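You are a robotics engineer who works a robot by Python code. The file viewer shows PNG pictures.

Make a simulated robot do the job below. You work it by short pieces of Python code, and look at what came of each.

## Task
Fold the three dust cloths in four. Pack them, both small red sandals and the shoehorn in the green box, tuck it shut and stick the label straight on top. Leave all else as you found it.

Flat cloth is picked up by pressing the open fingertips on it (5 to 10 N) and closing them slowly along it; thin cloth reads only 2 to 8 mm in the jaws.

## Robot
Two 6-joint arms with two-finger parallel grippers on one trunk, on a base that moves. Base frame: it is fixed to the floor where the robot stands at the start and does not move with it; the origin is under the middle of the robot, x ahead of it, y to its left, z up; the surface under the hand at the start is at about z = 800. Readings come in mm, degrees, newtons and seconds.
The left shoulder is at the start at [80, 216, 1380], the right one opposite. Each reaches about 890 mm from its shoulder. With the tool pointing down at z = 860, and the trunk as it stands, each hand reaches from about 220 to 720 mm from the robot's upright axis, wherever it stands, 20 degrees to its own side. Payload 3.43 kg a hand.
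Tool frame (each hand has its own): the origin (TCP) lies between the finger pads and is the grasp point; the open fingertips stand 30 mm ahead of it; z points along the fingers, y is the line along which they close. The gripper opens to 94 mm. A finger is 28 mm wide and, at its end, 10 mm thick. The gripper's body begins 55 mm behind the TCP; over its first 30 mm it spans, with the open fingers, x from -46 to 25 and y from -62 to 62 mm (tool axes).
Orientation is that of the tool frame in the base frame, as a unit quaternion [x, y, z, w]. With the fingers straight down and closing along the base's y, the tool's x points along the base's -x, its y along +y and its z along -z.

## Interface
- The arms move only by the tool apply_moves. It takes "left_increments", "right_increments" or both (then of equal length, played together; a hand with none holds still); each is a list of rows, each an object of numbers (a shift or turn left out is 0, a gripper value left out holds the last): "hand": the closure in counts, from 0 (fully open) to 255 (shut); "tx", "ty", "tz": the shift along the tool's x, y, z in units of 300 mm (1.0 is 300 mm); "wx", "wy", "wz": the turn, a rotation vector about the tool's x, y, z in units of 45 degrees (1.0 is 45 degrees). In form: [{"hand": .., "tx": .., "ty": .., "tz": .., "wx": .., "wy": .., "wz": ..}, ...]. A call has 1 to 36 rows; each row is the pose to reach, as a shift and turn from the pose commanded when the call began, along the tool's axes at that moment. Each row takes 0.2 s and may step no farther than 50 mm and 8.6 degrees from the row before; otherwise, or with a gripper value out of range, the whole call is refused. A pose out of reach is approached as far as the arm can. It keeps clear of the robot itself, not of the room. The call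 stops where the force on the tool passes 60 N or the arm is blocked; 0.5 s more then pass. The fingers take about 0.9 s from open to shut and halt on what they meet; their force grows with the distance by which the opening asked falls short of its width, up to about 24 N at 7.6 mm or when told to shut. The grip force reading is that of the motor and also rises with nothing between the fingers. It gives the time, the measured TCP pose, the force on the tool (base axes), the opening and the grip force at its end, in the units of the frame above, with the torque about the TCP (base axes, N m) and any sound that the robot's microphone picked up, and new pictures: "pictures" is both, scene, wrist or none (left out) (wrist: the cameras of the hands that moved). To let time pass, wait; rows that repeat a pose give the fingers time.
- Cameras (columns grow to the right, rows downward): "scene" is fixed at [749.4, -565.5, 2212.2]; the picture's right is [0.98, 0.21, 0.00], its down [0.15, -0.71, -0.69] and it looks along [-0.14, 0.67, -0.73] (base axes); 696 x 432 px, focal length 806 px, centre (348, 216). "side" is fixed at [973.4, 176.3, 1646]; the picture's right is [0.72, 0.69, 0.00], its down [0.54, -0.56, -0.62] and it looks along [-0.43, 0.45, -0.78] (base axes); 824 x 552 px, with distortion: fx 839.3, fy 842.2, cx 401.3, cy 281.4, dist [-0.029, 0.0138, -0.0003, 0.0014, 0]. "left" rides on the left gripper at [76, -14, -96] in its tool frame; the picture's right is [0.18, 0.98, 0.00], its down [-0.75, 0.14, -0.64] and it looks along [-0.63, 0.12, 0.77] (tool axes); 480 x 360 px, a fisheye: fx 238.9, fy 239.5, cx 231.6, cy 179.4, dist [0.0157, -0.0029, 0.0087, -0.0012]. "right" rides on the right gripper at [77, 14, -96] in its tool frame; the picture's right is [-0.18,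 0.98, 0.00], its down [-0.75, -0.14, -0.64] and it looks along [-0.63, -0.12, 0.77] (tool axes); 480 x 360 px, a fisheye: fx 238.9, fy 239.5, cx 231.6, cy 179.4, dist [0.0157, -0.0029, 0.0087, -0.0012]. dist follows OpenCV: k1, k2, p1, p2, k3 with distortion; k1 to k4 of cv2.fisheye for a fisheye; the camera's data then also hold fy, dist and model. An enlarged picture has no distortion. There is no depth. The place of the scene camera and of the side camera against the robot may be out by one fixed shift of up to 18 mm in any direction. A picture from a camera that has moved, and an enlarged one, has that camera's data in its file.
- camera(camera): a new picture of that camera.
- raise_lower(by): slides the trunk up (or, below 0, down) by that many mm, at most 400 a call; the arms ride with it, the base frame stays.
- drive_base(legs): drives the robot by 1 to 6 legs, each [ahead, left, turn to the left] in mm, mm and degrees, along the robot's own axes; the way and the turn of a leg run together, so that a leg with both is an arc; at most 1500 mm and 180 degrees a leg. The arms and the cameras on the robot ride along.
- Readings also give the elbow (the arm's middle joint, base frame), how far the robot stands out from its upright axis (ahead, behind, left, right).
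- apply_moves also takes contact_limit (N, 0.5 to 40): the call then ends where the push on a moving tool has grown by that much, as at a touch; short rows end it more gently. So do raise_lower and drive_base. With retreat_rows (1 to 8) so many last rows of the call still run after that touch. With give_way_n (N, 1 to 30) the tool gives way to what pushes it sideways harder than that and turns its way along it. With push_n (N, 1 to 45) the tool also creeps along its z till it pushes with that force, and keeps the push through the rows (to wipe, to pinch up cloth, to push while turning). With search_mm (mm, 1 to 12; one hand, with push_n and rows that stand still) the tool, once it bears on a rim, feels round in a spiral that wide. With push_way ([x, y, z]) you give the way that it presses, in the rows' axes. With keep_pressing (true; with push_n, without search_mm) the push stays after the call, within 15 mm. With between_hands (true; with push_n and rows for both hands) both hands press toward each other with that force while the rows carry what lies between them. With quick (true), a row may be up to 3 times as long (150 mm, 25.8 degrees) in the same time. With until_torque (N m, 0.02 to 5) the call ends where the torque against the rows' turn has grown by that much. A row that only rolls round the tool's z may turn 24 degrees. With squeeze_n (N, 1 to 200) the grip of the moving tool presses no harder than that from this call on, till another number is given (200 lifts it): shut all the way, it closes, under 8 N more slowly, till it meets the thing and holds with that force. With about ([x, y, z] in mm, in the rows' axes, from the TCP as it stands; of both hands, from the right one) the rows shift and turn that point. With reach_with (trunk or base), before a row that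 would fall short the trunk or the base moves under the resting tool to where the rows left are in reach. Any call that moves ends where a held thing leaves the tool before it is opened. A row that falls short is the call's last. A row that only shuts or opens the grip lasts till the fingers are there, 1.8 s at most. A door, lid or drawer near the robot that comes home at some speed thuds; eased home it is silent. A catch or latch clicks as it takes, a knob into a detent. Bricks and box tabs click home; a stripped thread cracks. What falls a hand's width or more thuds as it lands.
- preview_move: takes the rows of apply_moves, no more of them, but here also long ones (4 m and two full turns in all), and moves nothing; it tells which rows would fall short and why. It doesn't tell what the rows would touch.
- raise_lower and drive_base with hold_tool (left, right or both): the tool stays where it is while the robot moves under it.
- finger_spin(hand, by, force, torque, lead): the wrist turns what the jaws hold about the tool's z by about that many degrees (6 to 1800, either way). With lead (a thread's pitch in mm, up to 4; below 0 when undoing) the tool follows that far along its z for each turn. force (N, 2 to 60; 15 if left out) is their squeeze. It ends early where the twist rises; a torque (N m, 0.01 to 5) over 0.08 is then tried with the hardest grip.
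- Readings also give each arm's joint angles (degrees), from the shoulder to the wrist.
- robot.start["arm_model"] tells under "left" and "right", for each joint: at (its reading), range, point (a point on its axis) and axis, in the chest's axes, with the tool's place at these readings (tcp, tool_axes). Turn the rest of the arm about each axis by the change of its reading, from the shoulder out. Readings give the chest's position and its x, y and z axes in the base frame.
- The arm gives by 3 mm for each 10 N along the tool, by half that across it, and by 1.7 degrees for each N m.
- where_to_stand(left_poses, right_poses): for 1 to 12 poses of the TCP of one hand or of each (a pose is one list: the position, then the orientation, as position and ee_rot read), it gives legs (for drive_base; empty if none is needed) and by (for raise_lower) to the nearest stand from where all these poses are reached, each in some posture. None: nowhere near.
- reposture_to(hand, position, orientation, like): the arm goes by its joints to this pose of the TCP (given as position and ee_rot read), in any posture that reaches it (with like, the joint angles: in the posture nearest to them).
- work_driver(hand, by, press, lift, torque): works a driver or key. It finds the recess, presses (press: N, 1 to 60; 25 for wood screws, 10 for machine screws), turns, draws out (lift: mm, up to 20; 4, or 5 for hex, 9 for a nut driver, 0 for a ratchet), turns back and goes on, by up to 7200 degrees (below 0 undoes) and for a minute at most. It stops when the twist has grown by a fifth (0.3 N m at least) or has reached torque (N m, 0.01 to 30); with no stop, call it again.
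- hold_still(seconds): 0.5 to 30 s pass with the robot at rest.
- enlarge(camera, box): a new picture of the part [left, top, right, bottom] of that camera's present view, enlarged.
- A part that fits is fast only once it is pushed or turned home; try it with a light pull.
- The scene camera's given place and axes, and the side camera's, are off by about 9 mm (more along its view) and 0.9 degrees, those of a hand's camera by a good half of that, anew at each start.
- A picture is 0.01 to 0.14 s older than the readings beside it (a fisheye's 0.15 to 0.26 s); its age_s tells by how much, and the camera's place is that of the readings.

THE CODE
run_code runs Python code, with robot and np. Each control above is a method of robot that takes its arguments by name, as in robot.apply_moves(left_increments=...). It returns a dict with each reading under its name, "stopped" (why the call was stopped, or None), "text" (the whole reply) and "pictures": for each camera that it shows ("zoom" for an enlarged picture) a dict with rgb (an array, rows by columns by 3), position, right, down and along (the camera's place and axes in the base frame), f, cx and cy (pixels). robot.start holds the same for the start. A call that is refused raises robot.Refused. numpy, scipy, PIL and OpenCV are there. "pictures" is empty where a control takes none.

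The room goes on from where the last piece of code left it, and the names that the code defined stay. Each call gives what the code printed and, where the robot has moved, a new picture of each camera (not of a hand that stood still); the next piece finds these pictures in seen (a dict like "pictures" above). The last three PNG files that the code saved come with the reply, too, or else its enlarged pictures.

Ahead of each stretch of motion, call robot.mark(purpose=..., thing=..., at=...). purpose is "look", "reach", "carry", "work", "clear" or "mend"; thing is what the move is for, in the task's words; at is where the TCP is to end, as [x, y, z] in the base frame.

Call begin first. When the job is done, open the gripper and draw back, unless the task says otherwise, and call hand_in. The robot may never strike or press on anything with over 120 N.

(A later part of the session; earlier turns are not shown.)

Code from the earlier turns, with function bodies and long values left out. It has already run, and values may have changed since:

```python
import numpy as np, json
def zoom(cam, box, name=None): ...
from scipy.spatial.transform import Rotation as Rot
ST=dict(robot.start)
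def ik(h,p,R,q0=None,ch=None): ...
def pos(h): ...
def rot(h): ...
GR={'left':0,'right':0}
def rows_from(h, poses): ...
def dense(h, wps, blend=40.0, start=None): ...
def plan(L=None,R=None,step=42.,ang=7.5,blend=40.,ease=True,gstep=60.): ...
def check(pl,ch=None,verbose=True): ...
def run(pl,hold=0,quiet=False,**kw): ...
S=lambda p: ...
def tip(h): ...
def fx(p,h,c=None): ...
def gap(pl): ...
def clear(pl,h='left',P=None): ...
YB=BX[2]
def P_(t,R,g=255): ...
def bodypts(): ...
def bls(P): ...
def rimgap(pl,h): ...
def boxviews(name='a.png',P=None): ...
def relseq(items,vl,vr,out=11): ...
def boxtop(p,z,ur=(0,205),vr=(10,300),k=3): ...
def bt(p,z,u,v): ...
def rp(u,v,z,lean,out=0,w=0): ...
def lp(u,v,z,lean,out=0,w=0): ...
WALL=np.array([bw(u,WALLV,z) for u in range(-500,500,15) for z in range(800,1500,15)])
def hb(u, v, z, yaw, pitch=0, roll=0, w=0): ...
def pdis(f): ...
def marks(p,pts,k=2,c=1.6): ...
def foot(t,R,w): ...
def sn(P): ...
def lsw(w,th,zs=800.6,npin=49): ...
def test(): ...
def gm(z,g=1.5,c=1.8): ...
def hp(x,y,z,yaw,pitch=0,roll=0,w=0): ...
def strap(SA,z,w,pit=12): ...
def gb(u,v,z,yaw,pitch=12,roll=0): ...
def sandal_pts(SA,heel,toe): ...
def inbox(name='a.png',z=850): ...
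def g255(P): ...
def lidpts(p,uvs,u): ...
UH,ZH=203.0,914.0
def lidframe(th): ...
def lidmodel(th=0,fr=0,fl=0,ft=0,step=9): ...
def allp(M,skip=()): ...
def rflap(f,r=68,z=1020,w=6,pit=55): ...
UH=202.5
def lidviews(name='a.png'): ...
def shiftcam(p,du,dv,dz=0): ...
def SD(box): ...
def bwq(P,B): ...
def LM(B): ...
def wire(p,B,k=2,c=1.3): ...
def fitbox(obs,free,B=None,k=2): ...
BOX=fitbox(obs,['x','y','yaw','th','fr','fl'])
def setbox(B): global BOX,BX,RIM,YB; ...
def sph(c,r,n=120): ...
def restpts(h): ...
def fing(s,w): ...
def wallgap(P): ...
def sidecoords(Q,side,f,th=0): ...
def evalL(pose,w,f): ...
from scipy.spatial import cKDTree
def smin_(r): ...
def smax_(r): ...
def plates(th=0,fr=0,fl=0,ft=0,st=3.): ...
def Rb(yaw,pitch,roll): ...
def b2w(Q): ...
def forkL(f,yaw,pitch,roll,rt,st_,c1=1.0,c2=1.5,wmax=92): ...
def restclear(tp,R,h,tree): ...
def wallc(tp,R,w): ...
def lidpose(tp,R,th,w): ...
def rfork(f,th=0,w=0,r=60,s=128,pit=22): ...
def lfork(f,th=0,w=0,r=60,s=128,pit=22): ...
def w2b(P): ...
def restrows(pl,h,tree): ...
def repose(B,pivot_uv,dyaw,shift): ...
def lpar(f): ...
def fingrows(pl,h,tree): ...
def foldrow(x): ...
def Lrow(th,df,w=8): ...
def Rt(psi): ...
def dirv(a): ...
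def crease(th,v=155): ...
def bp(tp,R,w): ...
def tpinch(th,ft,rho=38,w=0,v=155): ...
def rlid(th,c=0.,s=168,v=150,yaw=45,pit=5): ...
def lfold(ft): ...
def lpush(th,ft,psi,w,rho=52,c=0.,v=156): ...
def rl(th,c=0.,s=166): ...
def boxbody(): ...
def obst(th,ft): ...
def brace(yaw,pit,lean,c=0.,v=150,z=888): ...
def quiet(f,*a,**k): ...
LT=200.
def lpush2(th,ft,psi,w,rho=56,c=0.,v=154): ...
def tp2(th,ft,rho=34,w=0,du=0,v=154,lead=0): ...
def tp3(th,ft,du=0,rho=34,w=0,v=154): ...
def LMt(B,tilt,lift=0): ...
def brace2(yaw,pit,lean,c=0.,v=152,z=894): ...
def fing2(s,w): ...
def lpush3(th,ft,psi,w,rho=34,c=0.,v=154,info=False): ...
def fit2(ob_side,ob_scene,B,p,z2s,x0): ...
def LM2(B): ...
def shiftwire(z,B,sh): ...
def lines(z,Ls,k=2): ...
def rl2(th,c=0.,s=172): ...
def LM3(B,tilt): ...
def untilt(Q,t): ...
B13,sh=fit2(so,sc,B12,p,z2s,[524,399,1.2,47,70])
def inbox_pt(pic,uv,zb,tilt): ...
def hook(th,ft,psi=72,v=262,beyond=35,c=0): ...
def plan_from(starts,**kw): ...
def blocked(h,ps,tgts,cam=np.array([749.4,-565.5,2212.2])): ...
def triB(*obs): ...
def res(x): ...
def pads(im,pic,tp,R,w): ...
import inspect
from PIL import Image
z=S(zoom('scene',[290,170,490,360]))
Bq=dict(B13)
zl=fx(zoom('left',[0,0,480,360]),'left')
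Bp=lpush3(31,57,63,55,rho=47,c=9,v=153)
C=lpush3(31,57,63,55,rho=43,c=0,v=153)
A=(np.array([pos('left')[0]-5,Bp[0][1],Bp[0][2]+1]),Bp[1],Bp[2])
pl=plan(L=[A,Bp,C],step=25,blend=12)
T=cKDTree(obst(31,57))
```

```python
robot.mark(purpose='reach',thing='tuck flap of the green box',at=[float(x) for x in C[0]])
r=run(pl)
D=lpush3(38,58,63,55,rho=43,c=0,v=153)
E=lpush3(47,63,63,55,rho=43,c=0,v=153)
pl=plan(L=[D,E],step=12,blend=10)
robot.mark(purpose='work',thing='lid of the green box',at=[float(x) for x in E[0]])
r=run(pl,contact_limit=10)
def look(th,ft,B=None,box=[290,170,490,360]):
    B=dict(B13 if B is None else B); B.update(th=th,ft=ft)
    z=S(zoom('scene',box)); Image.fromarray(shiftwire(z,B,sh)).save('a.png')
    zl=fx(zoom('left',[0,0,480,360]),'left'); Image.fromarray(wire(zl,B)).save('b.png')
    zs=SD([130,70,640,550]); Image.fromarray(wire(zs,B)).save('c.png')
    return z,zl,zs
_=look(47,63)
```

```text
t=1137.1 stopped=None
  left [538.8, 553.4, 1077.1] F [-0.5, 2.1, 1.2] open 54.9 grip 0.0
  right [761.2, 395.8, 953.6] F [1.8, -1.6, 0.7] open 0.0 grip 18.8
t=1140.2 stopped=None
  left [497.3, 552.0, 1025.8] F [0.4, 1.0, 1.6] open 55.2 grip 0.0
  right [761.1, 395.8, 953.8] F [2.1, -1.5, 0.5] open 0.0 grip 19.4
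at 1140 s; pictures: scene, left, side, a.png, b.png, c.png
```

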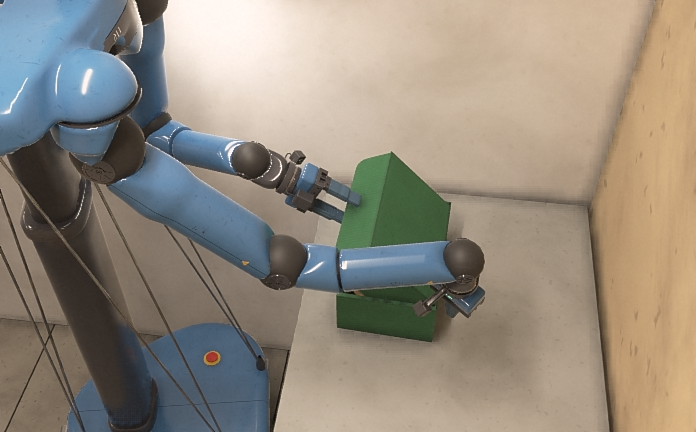

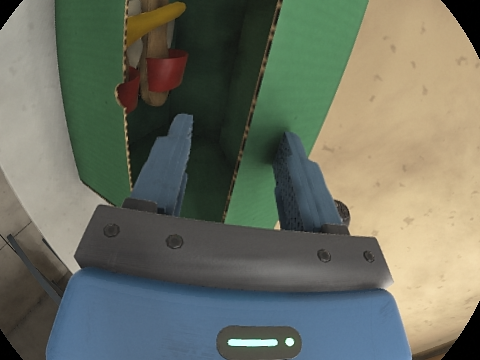

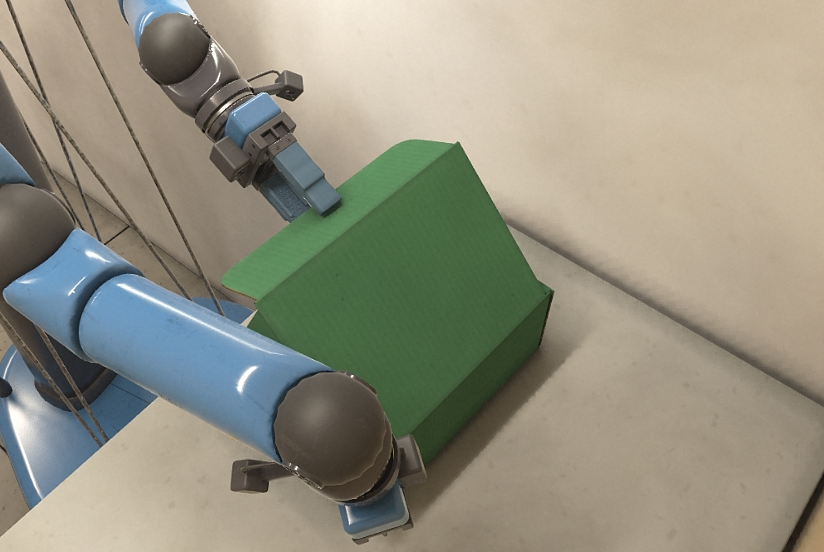

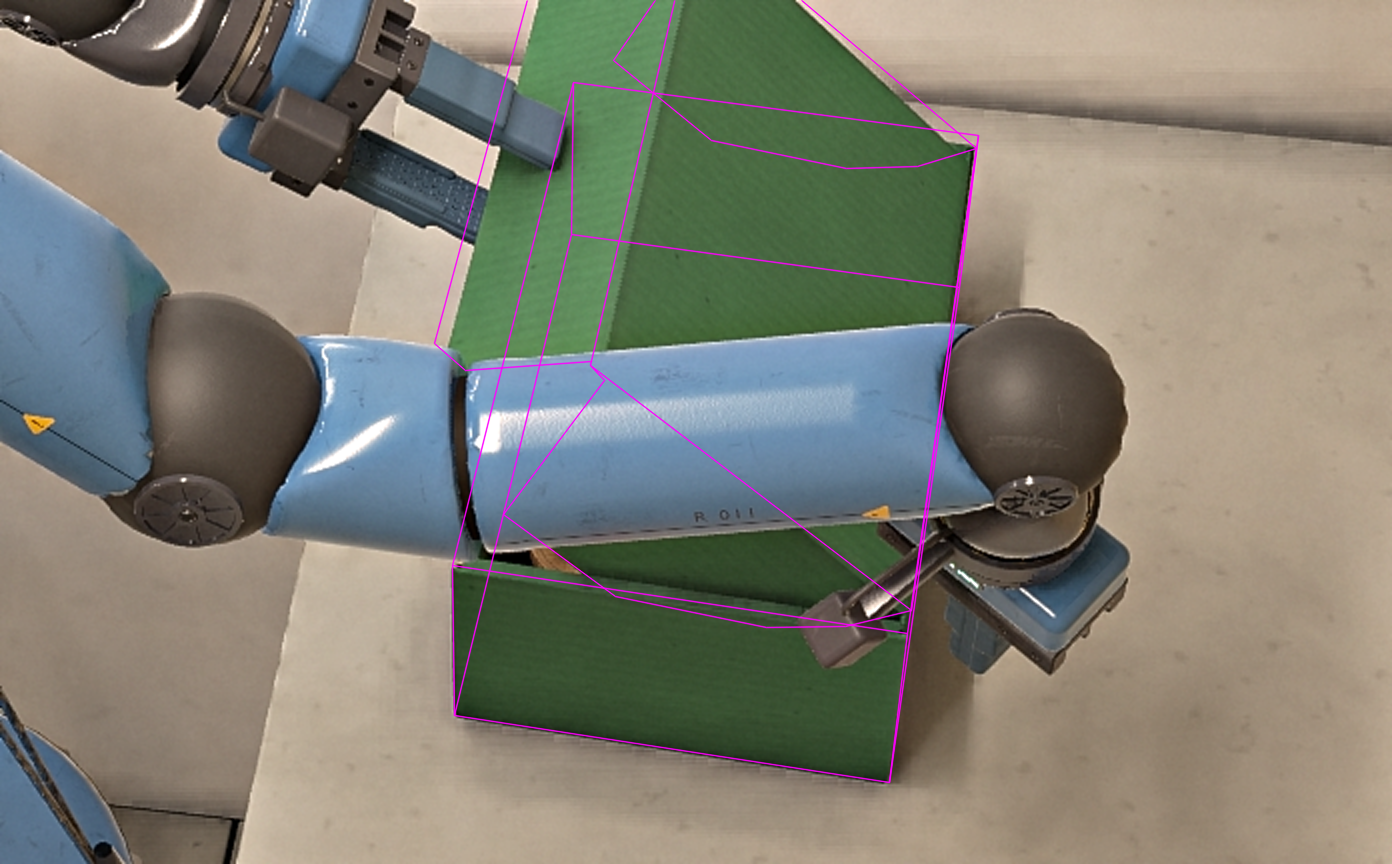

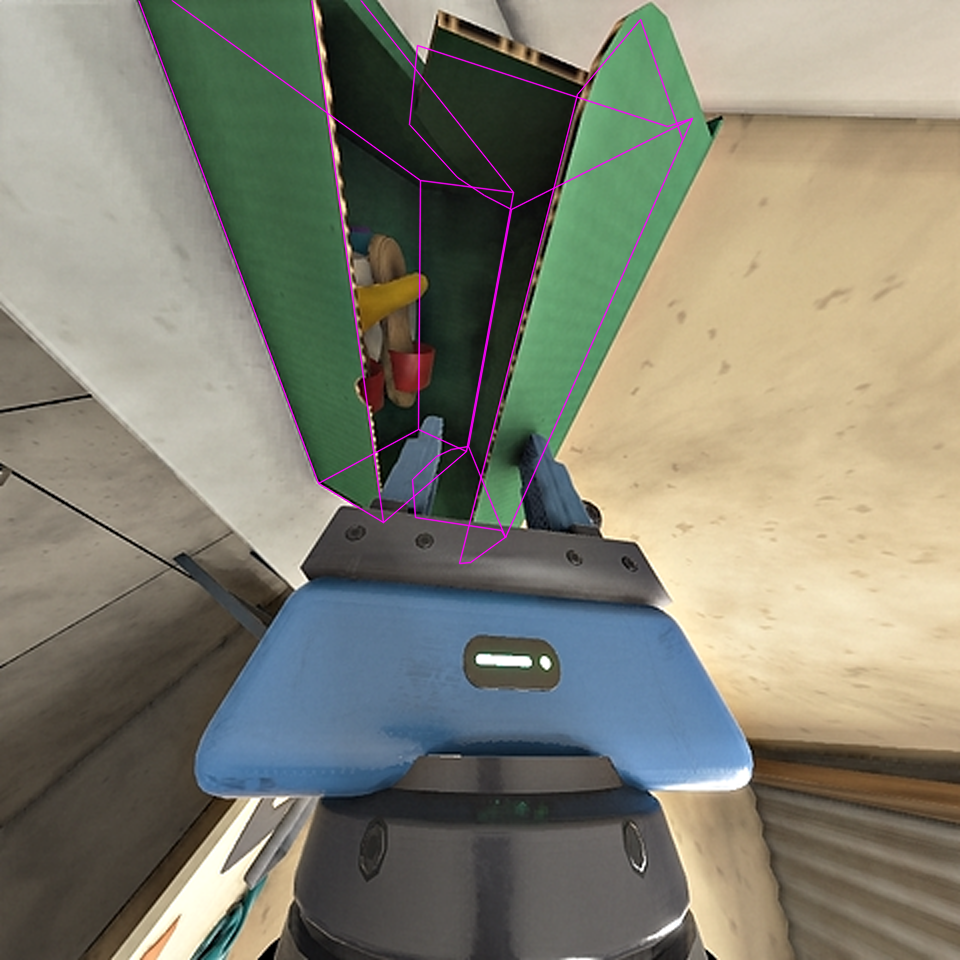

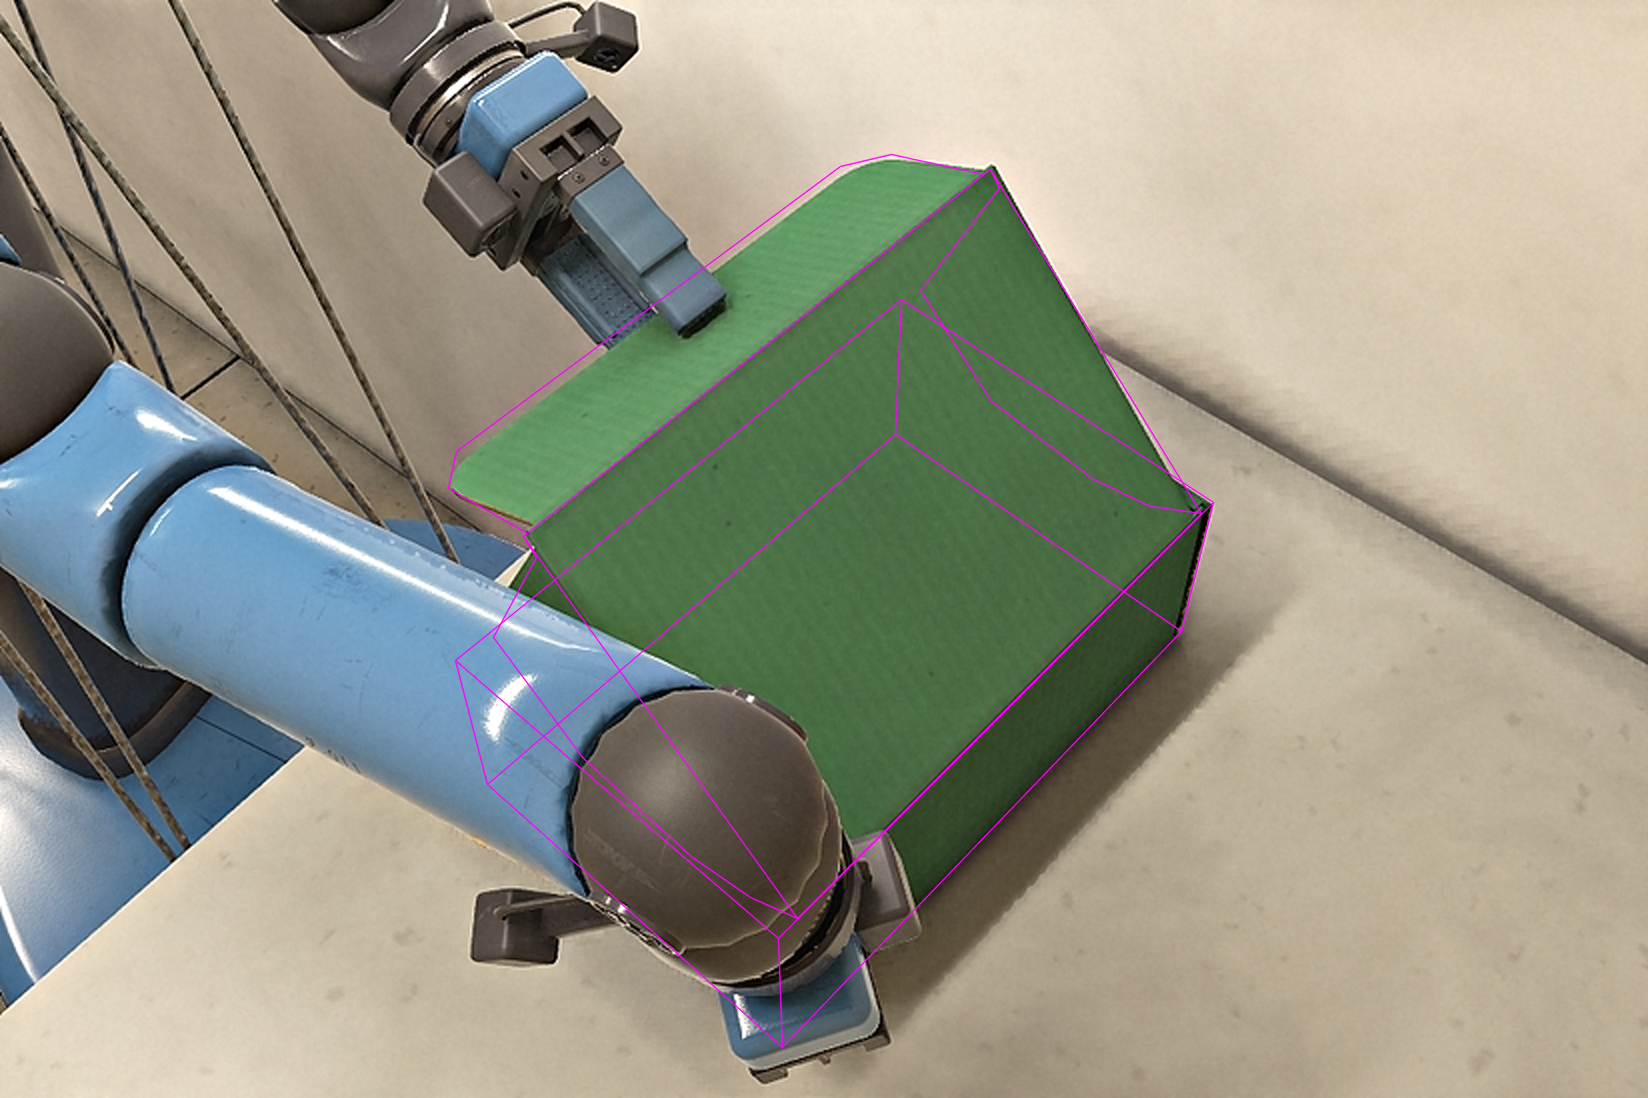

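```python
tpb,Rbr=brace2(60,18,14,c=0.8); print(tpb)
print(Rot.from_matrix(rot('right').T@bp(tpb,Rbr,0)[1]).magnitude()*57.3, w2b(tip('right')))
W=[bp(tpb+[13,-25,3],Rbr,0),bp(tpb+[11,0,0],Rbr,0),bp(tpb,Rbr,0)]
pl=plan(R=W,step=30,blend=15)
O=obst(45,68); T=cKDTree(O)
print([w2b(p+30*R[:,2])[0].round().tolist() for p,R,g in pl['right']])
print(fingrows(pl,'right',T),restrows(pl,'right',T)); check(pl); clear(pl,'right',b2w(O)); gap(pl)
```

```text
[221.13 158.28 894.  ]
4.635108598136568 [[237.58  -0.63 924.79]]
[[237.0, 13.0, 922.0], [237.0, 41.0, 916.0], [236.0, 69.0, 910.0], [235.0, 97.0, 905.0], [234.0, 125.0, 899.0], [232.0, 152.0, 895.0], [221.0, 158.0, 894.0]]
[19. 17. 16. 15. 11.  7.  0.] [44. 41. 38. 35. 32. 28. 20.]
right 7 rows; worst ik err 3.0 
   qmin [ -9.09  38.04   0.     2.    14.76 -95.56 -44.39] qmax [  4.03  64.25   0.    59.91  17.77 -65.59 -39.78] 
   qend [ -9.09  64.25   0.     2.    17.77 -65.59 -41.65]
right arm to obstacle: -0 (part 7, row 6)
least gap between arms 116 (parts 3,1) at row 6
at 1140 s; pictures: none, as the robot has not moved
```

```python
print(ST['right_joint angles'],ST['left_joint angles'], {k:ST[k] for k in ST if 'chest' in k or 'trunk' in k})
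r=robot.preview_move(right_increments=rows_from('right',pl['right'])); print(r['text'][:600])
for yaw,pit,lean,v in [(60,18,14,152),(60,24,14,152),(60,28,14,152),(55,24,14,150),(60,24,12,150),(50,24,12,150),(60,30,12,150),(65,30,12,150),(60,18,10,150)]:
    t_,R_=brace2(yaw,pit,lean,c=0.8,v=v); P=bp(t_,R_,0)
    q,e=ik('right',P[0],P[1],np.array(ST['right_joint angles']))
    p1={'right':[P]}
    O2=O[O[:,2]>912]
    print((yaw,pit,lean,v),t_.round(),q.round(),round(e,1),'rest',restrows(p1,'right',T),'fing to lid/top',fingrows(p1,'right',cKDTree(O2)))
    clear(p1,'right',b2w(O[(O[:,2]>930)]))
```

```text
[5.4, 37.3, 0.0, 61.9, 14.7, -96.6, -45.3] [-41.2, -15.1, 0.0, 125.1, -30.0, -53.5, -58.2] {'trunk travel left (down, up)': [-736.0, 104.0], 'chest position': [68.1, 427.9, 1404.2], 'chest axes': [[0.9628, 0.2701, 0.0001], [-0.2701, 0.9628, -0.0002], [-0.0001, 0.0001, 1.0]]}
every row is in reach
(60, 18, 14, 152) [221. 158. 894.] [ -9.  52.   0.  28.  16. -79. -37.] 0.0 rest [20.] fing to lid/top [0.]
right arm to obstacle: 19 (part 7, row 0)
(60, 24, 14, 152) [221. 158. 894.] [ -8.  44.   0.  42.  20. -80. -37.] 0.0 rest [12.] fing to lid/top [-0.]
right arm to obstacle: 13 (part 6, row 0)
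(60, 28, 14, 152) [221. 165. 894.] [ -8.  42.   0.  46.  22. -78. -37.] 0.0 rest [3.] fing to lid/top [-0.]
right arm to obstacle: 4 (part 6, row 0)
(55, 24, 14, 150) [222. 161. 894.] [ -9.  44.   0.  44.  18. -80. -31.] 0.0 rest [7.] fing to lid/top [-1.]
right arm to obstacle: 9 (part 6, row 0)
(60, 24, 12, 150) [221. 163. 894.] [ -9.  43.   0.  45.  19. -79. -37.] 0.0 rest [8.] fing to lid/top [-0.]
right arm to obstacle: 9 (part 6, row 0)
(50, 24, 12, 150) [223. 159. 894.] [-10.  41.   0.  50.  15. -79. -25.] 0.0 rest [1.] fing to lid/top [-0.]
right arm to obstacle: 1 (part 6, row 0)
(60, 30, 12, 150) [227. 163. 894.] [ -7.  40.   0.  49.  23. -76. -38.] 0.0 rest [-0.] fing to lid/top [0.]
right arm to obstacle: -1 (part 6, row 0)
(65, 30, 12, 150) [229. 164. 894.] [ -6.  42.   0.  45.  25. -76. -45.] 0.0 rest [4.] fing to lid/top [2.]
right arm to obstacle: 6 (part 6, row 0)
(60, 18, 10, 150) [221. 156. 894.] [-10.  46.   0.  41.  15. -81. -36.] 0.0 rest [12.] fing to lid/top [-0.]
right arm to obstacle: 17 (part 7, row 0)
at 1140 s; pictures: scene, side
```

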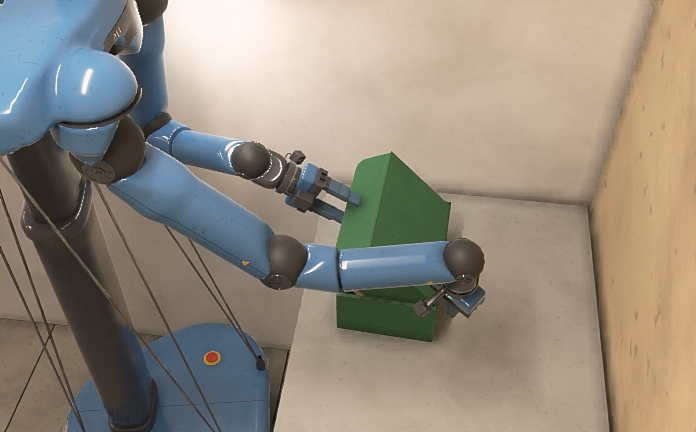

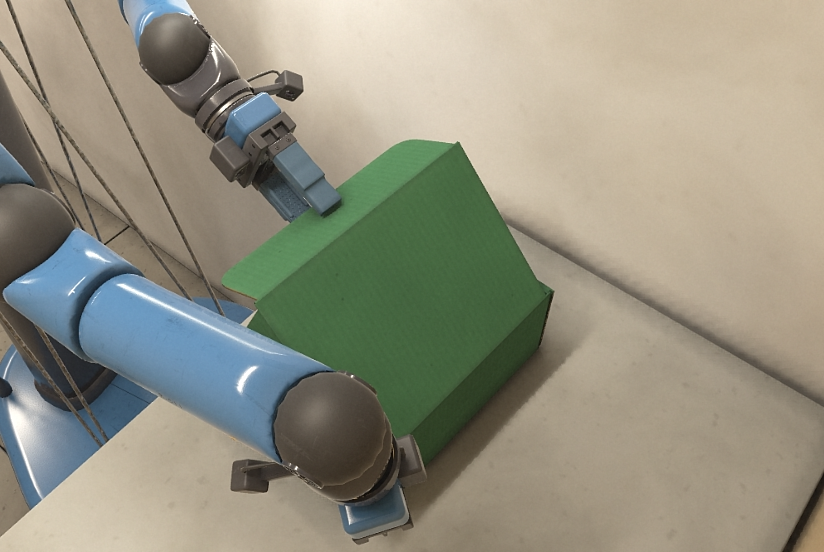

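```python
tpb,Rbr=brace2(60,22,14,c=0.8); print(tpb)
W=[bp(tpb+[13,-45,5],Rbr,0),bp(tpb+[7,-3,0],Rbr,0),bp(tpb,Rbr,0)]
pl=plan(R=W,step=30,blend=12)
print([w2b(p+30*R[:,2])[0].round().tolist() for p,R,g in pl['right']])
fr_,rr_=fingrows(pl,'right',T),restrows(pl,'right',T); print(fr_,rr_); ok=check(pl); gap(pl)
assert ok and rr_.min()>=12 and fr_[:-1].min()>=3
robot.mark(purpose='reach',thing='back wall of the green box (brace)',at=[float(x) for x in W[-1][0]])
r=run(pl)
print(ST['right_joint angles'])
```

```text
[221.19 157.99 894.  ]
[[237.0, 13.0, 922.0], [236.0, 40.0, 916.0], [236.0, 67.0, 909.0], [235.0, 94.0, 903.0], [233.0, 121.0, 898.0], [229.0, 148.0, 895.0], [221.0, 158.0, 894.0]]
[19. 16. 16. 13.  8.  3. -1.] [44. 39. 35. 31. 27. 21. 15.]
right 7 rows; worst ik err 0.0 
   qmin [ -8.25  37.79   0.    36.02  15.13 -95.42 -44.5 ] qmax [  4.21  47.75   0.    60.25  18.84 -79.48 -37.21] 
   qend [ -8.25  46.55   0.    38.19  18.68 -80.02 -37.21]
least gap between arms 109 (parts 3,1) at row 6
t=1142.1 stopped=None
  left [496.6, 551.7, 1025.8] F [0.4, 2.2, 0.4] open 54.9 grip 0.1
  right [744.1, 551.7, 922.3] F [0.9, -2.2, 0.4] open 0.0 grip 18.9
[-8.2, 46.8, 0.0, 37.8, 18.7, -79.9, -37.0]
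at 1142 s; pictures: scene, right, side
```

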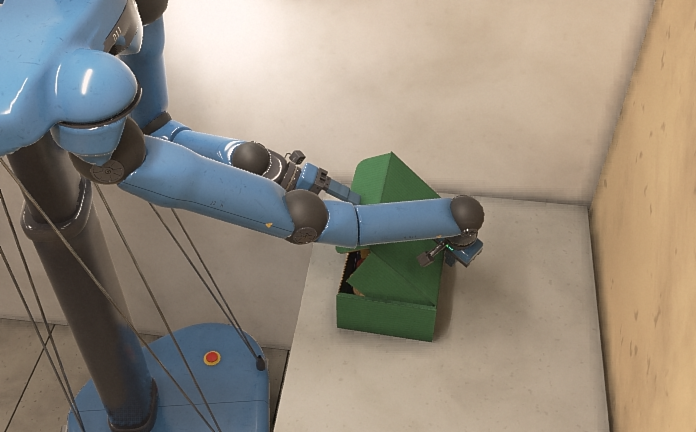

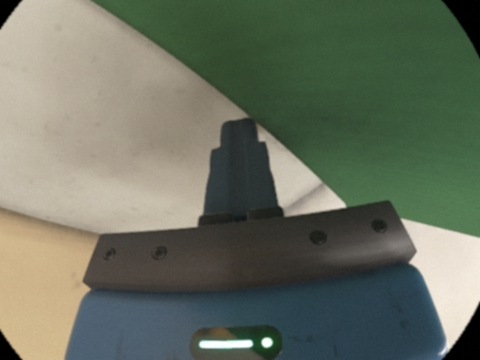

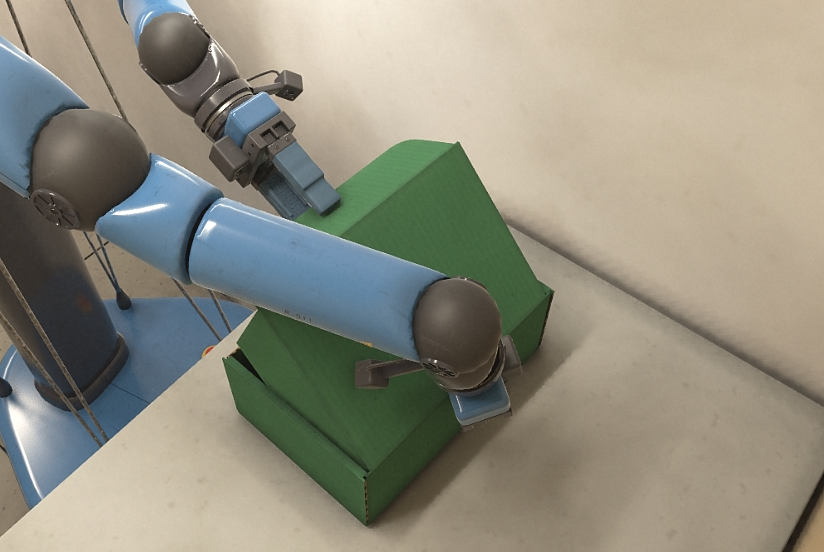

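```python
for rho,w in [(46,55),(46,48),(44,48),(42,50)]:
    print(rho,w,[lpush3(*a,63,w,rho=rho,c=0,v=153,info=True) for a in [(46,68),(48,80),(50,90),(55,97),(59,100.5),(62.6,105),(66.5,105.8),(70.5,105),(75,102)]])
z,zl,zs=look(45.3,68)
```

```text
46 55 [(28, 66, 128), (25, 51, 119), (23, 39, 111), (23, 22, 104), (25, 16, 101), (29, 13, 96), (31, 16, 93), (33, 19, 90), (34, 23, 86)]
46 48 [(21, 72, 129), (18, 57, 119), (16, 44, 111), (16, 26, 105), (19, 16, 101), (23, 11, 96), (25, 13, 93), (28, 16, 90), (29, 19, 86)]
44 48 [(19, 72, 128), (16, 58, 119), (15, 45, 111), (14, 27, 104), (17, 17, 101), (21, 12, 97), (24, 12, 94), (27, 16, 91), (28, 19, 87)]
42 50 [(19, 71, 127), (17, 57, 118), (15, 45, 110), (14, 27, 104), (17, 17, 102), (22, 12, 97), (25, 13, 94), (27, 16, 91), (29, 20, 88)]
at 1142 s; pictures: a.png, b.png, c.png
```

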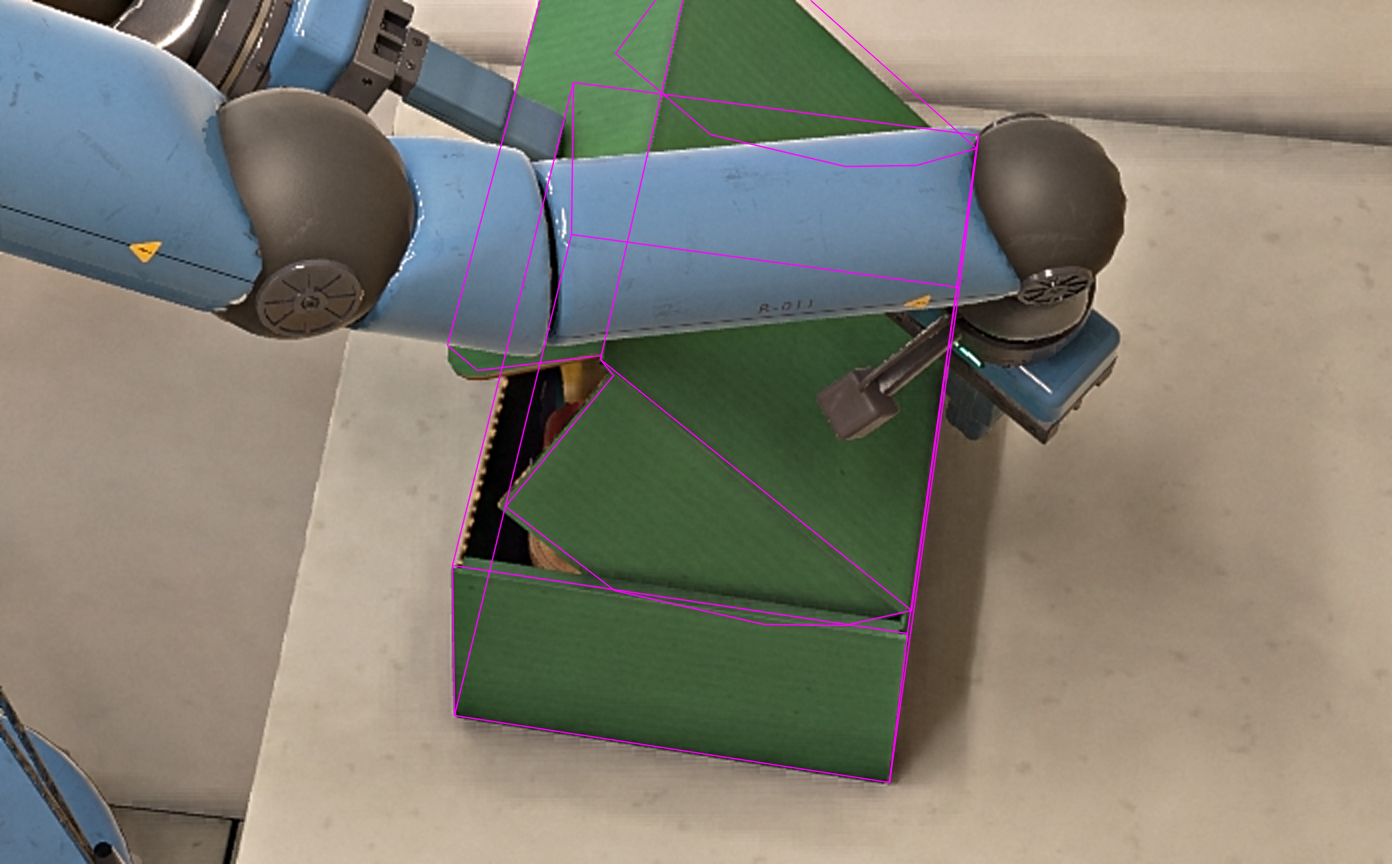

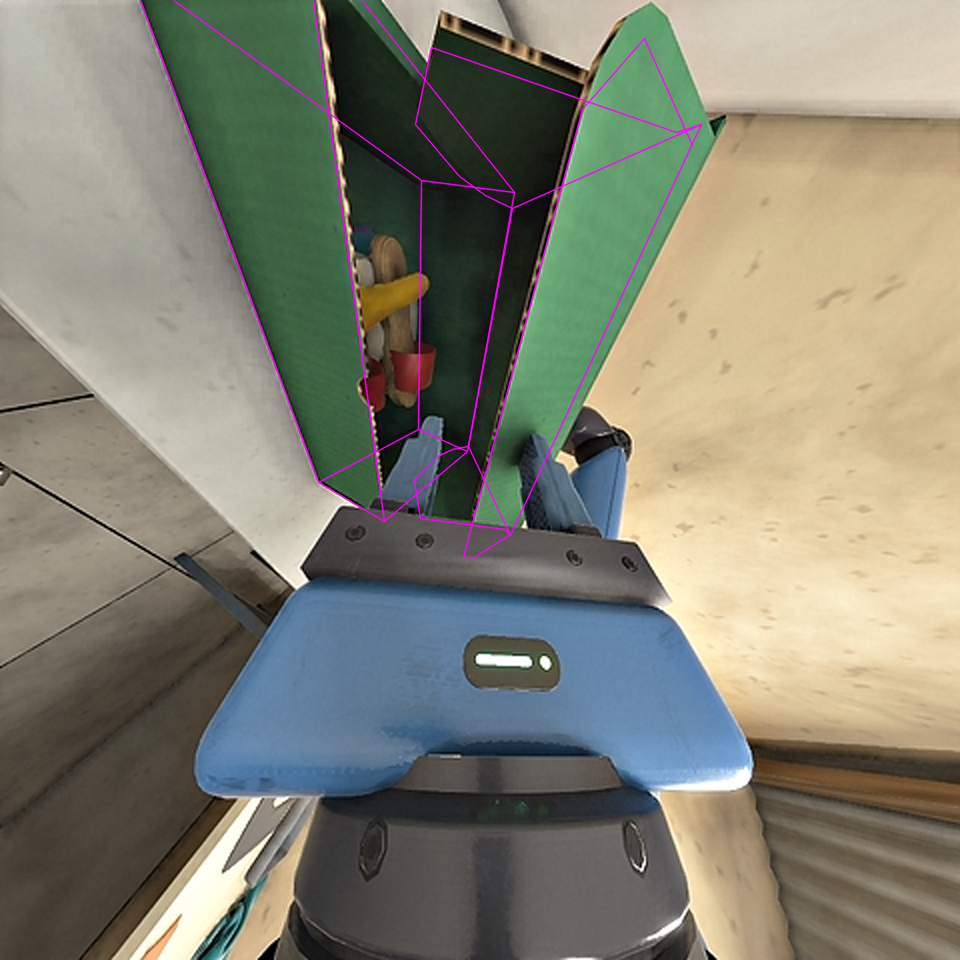

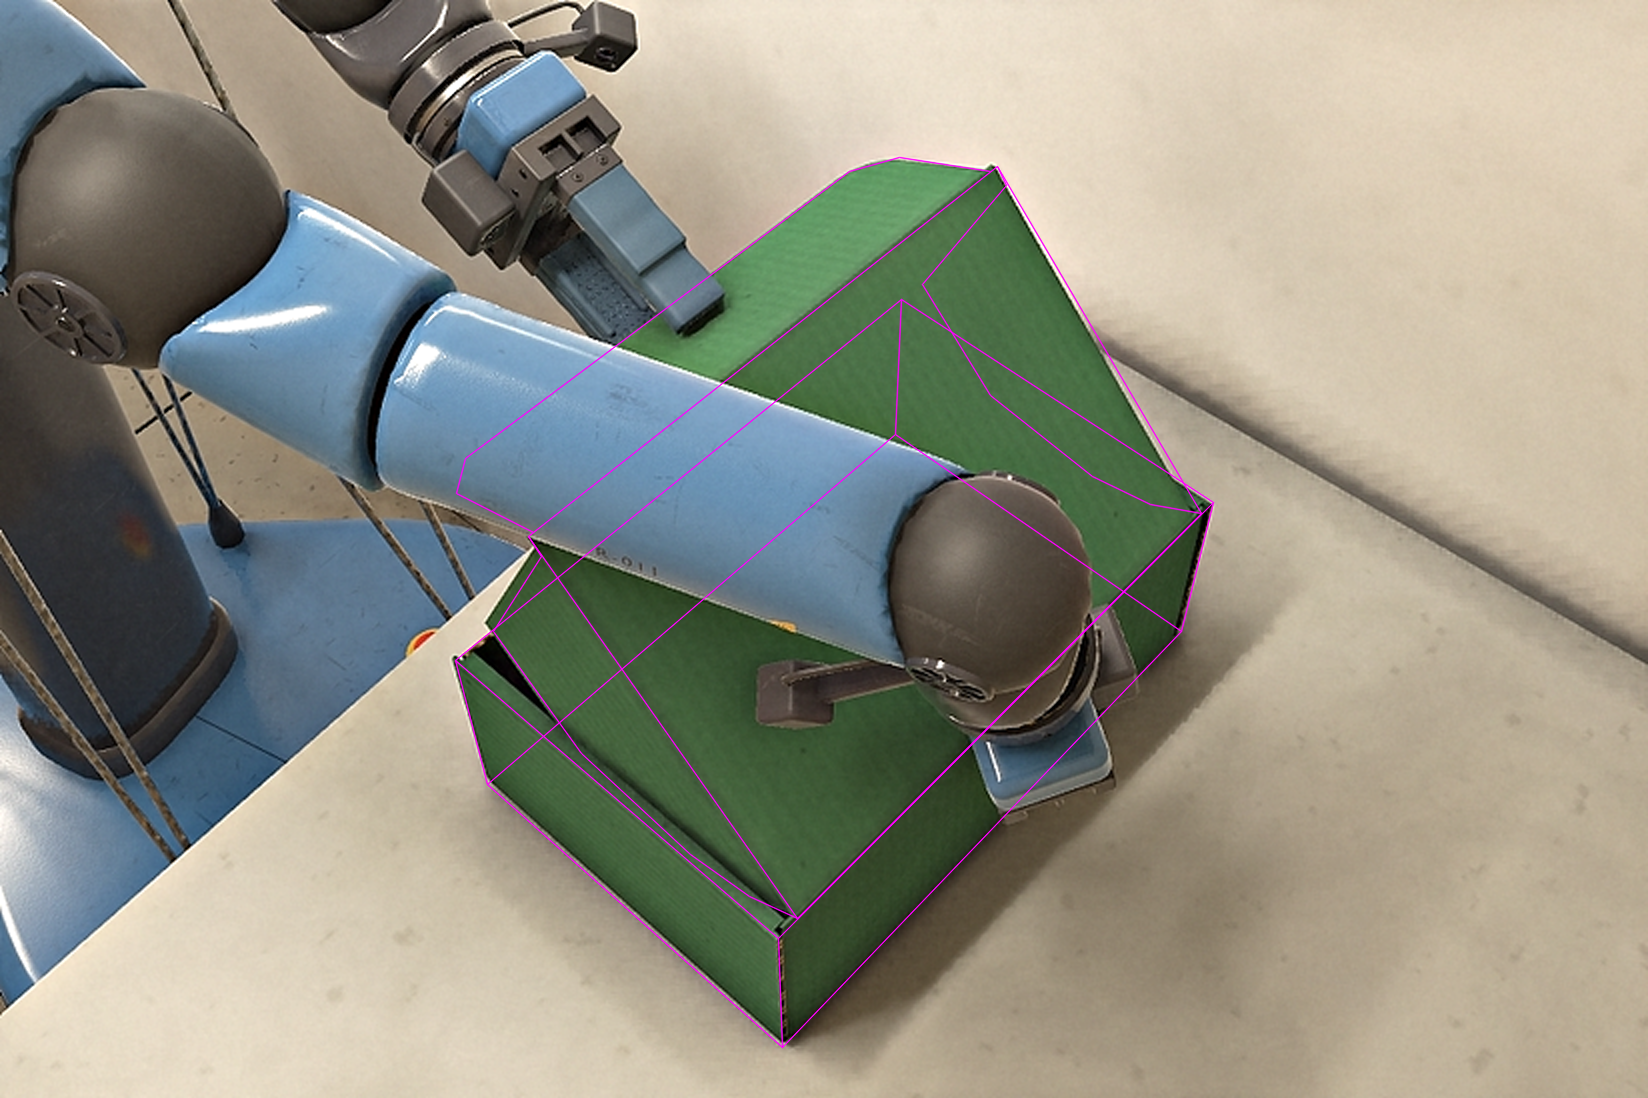

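```python
W=[lpush3(47,80,63,55,rho=46,c=-0.5,v=153),lpush3(50,91,63,55,rho=45,c=-1,v=153),lpush3(57,100,63,55,rho=44,c=-1,v=153)]
pl=plan(L=W,step=8,blend=8); print([w2b(p)[0].round().tolist() for p,R,g in pl['left']]); assert check(pl); assert gap(pl)>40
robot.mark(purpose='work',thing='tuck flap of the green box',at=[float(x) for x in W[-1][0]])
r=run(pl,contact_limit=14)
z,zl,zs=look(57,100,box=[290,200,470,360])
```

```text
[[-23.0, 152.0, 1022.0], [-21.0, 153.0, 1015.0], [-20.0, 153.0, 1007.0], [-19.0, 153.0, 999.0], [-20.0, 153.0, 991.0], [-21.0, 153.0, 984.0], [-22.0, 153.0, 976.0], [-23.0, 153.0, 972.0]]
left 8 rows; worst ik err 0.0 
   qmin [-41.04 -16.4    0.   116.44 -33.79 -52.84 -58.07] qmax [-40.47 -15.24   0.   124.54 -29.86 -44.89 -52.06] 
   qend [-40.83 -16.4    0.   116.44 -33.79 -44.89 -52.06]
least gap between arms 111 (parts 3,1) at row 0
t=1144.7 stopped=None
  left [497.1, 553.2, 972.3] F [-1.2, 1.0, 3.7] open 55.2 grip 0.1
  right [743.8, 551.9, 922.5] F [0.9, -2.2, 0.5] open 0.0 grip 18.7
at 1145 s; pictures: scene, left, side, a.png, b.png, c.png
```

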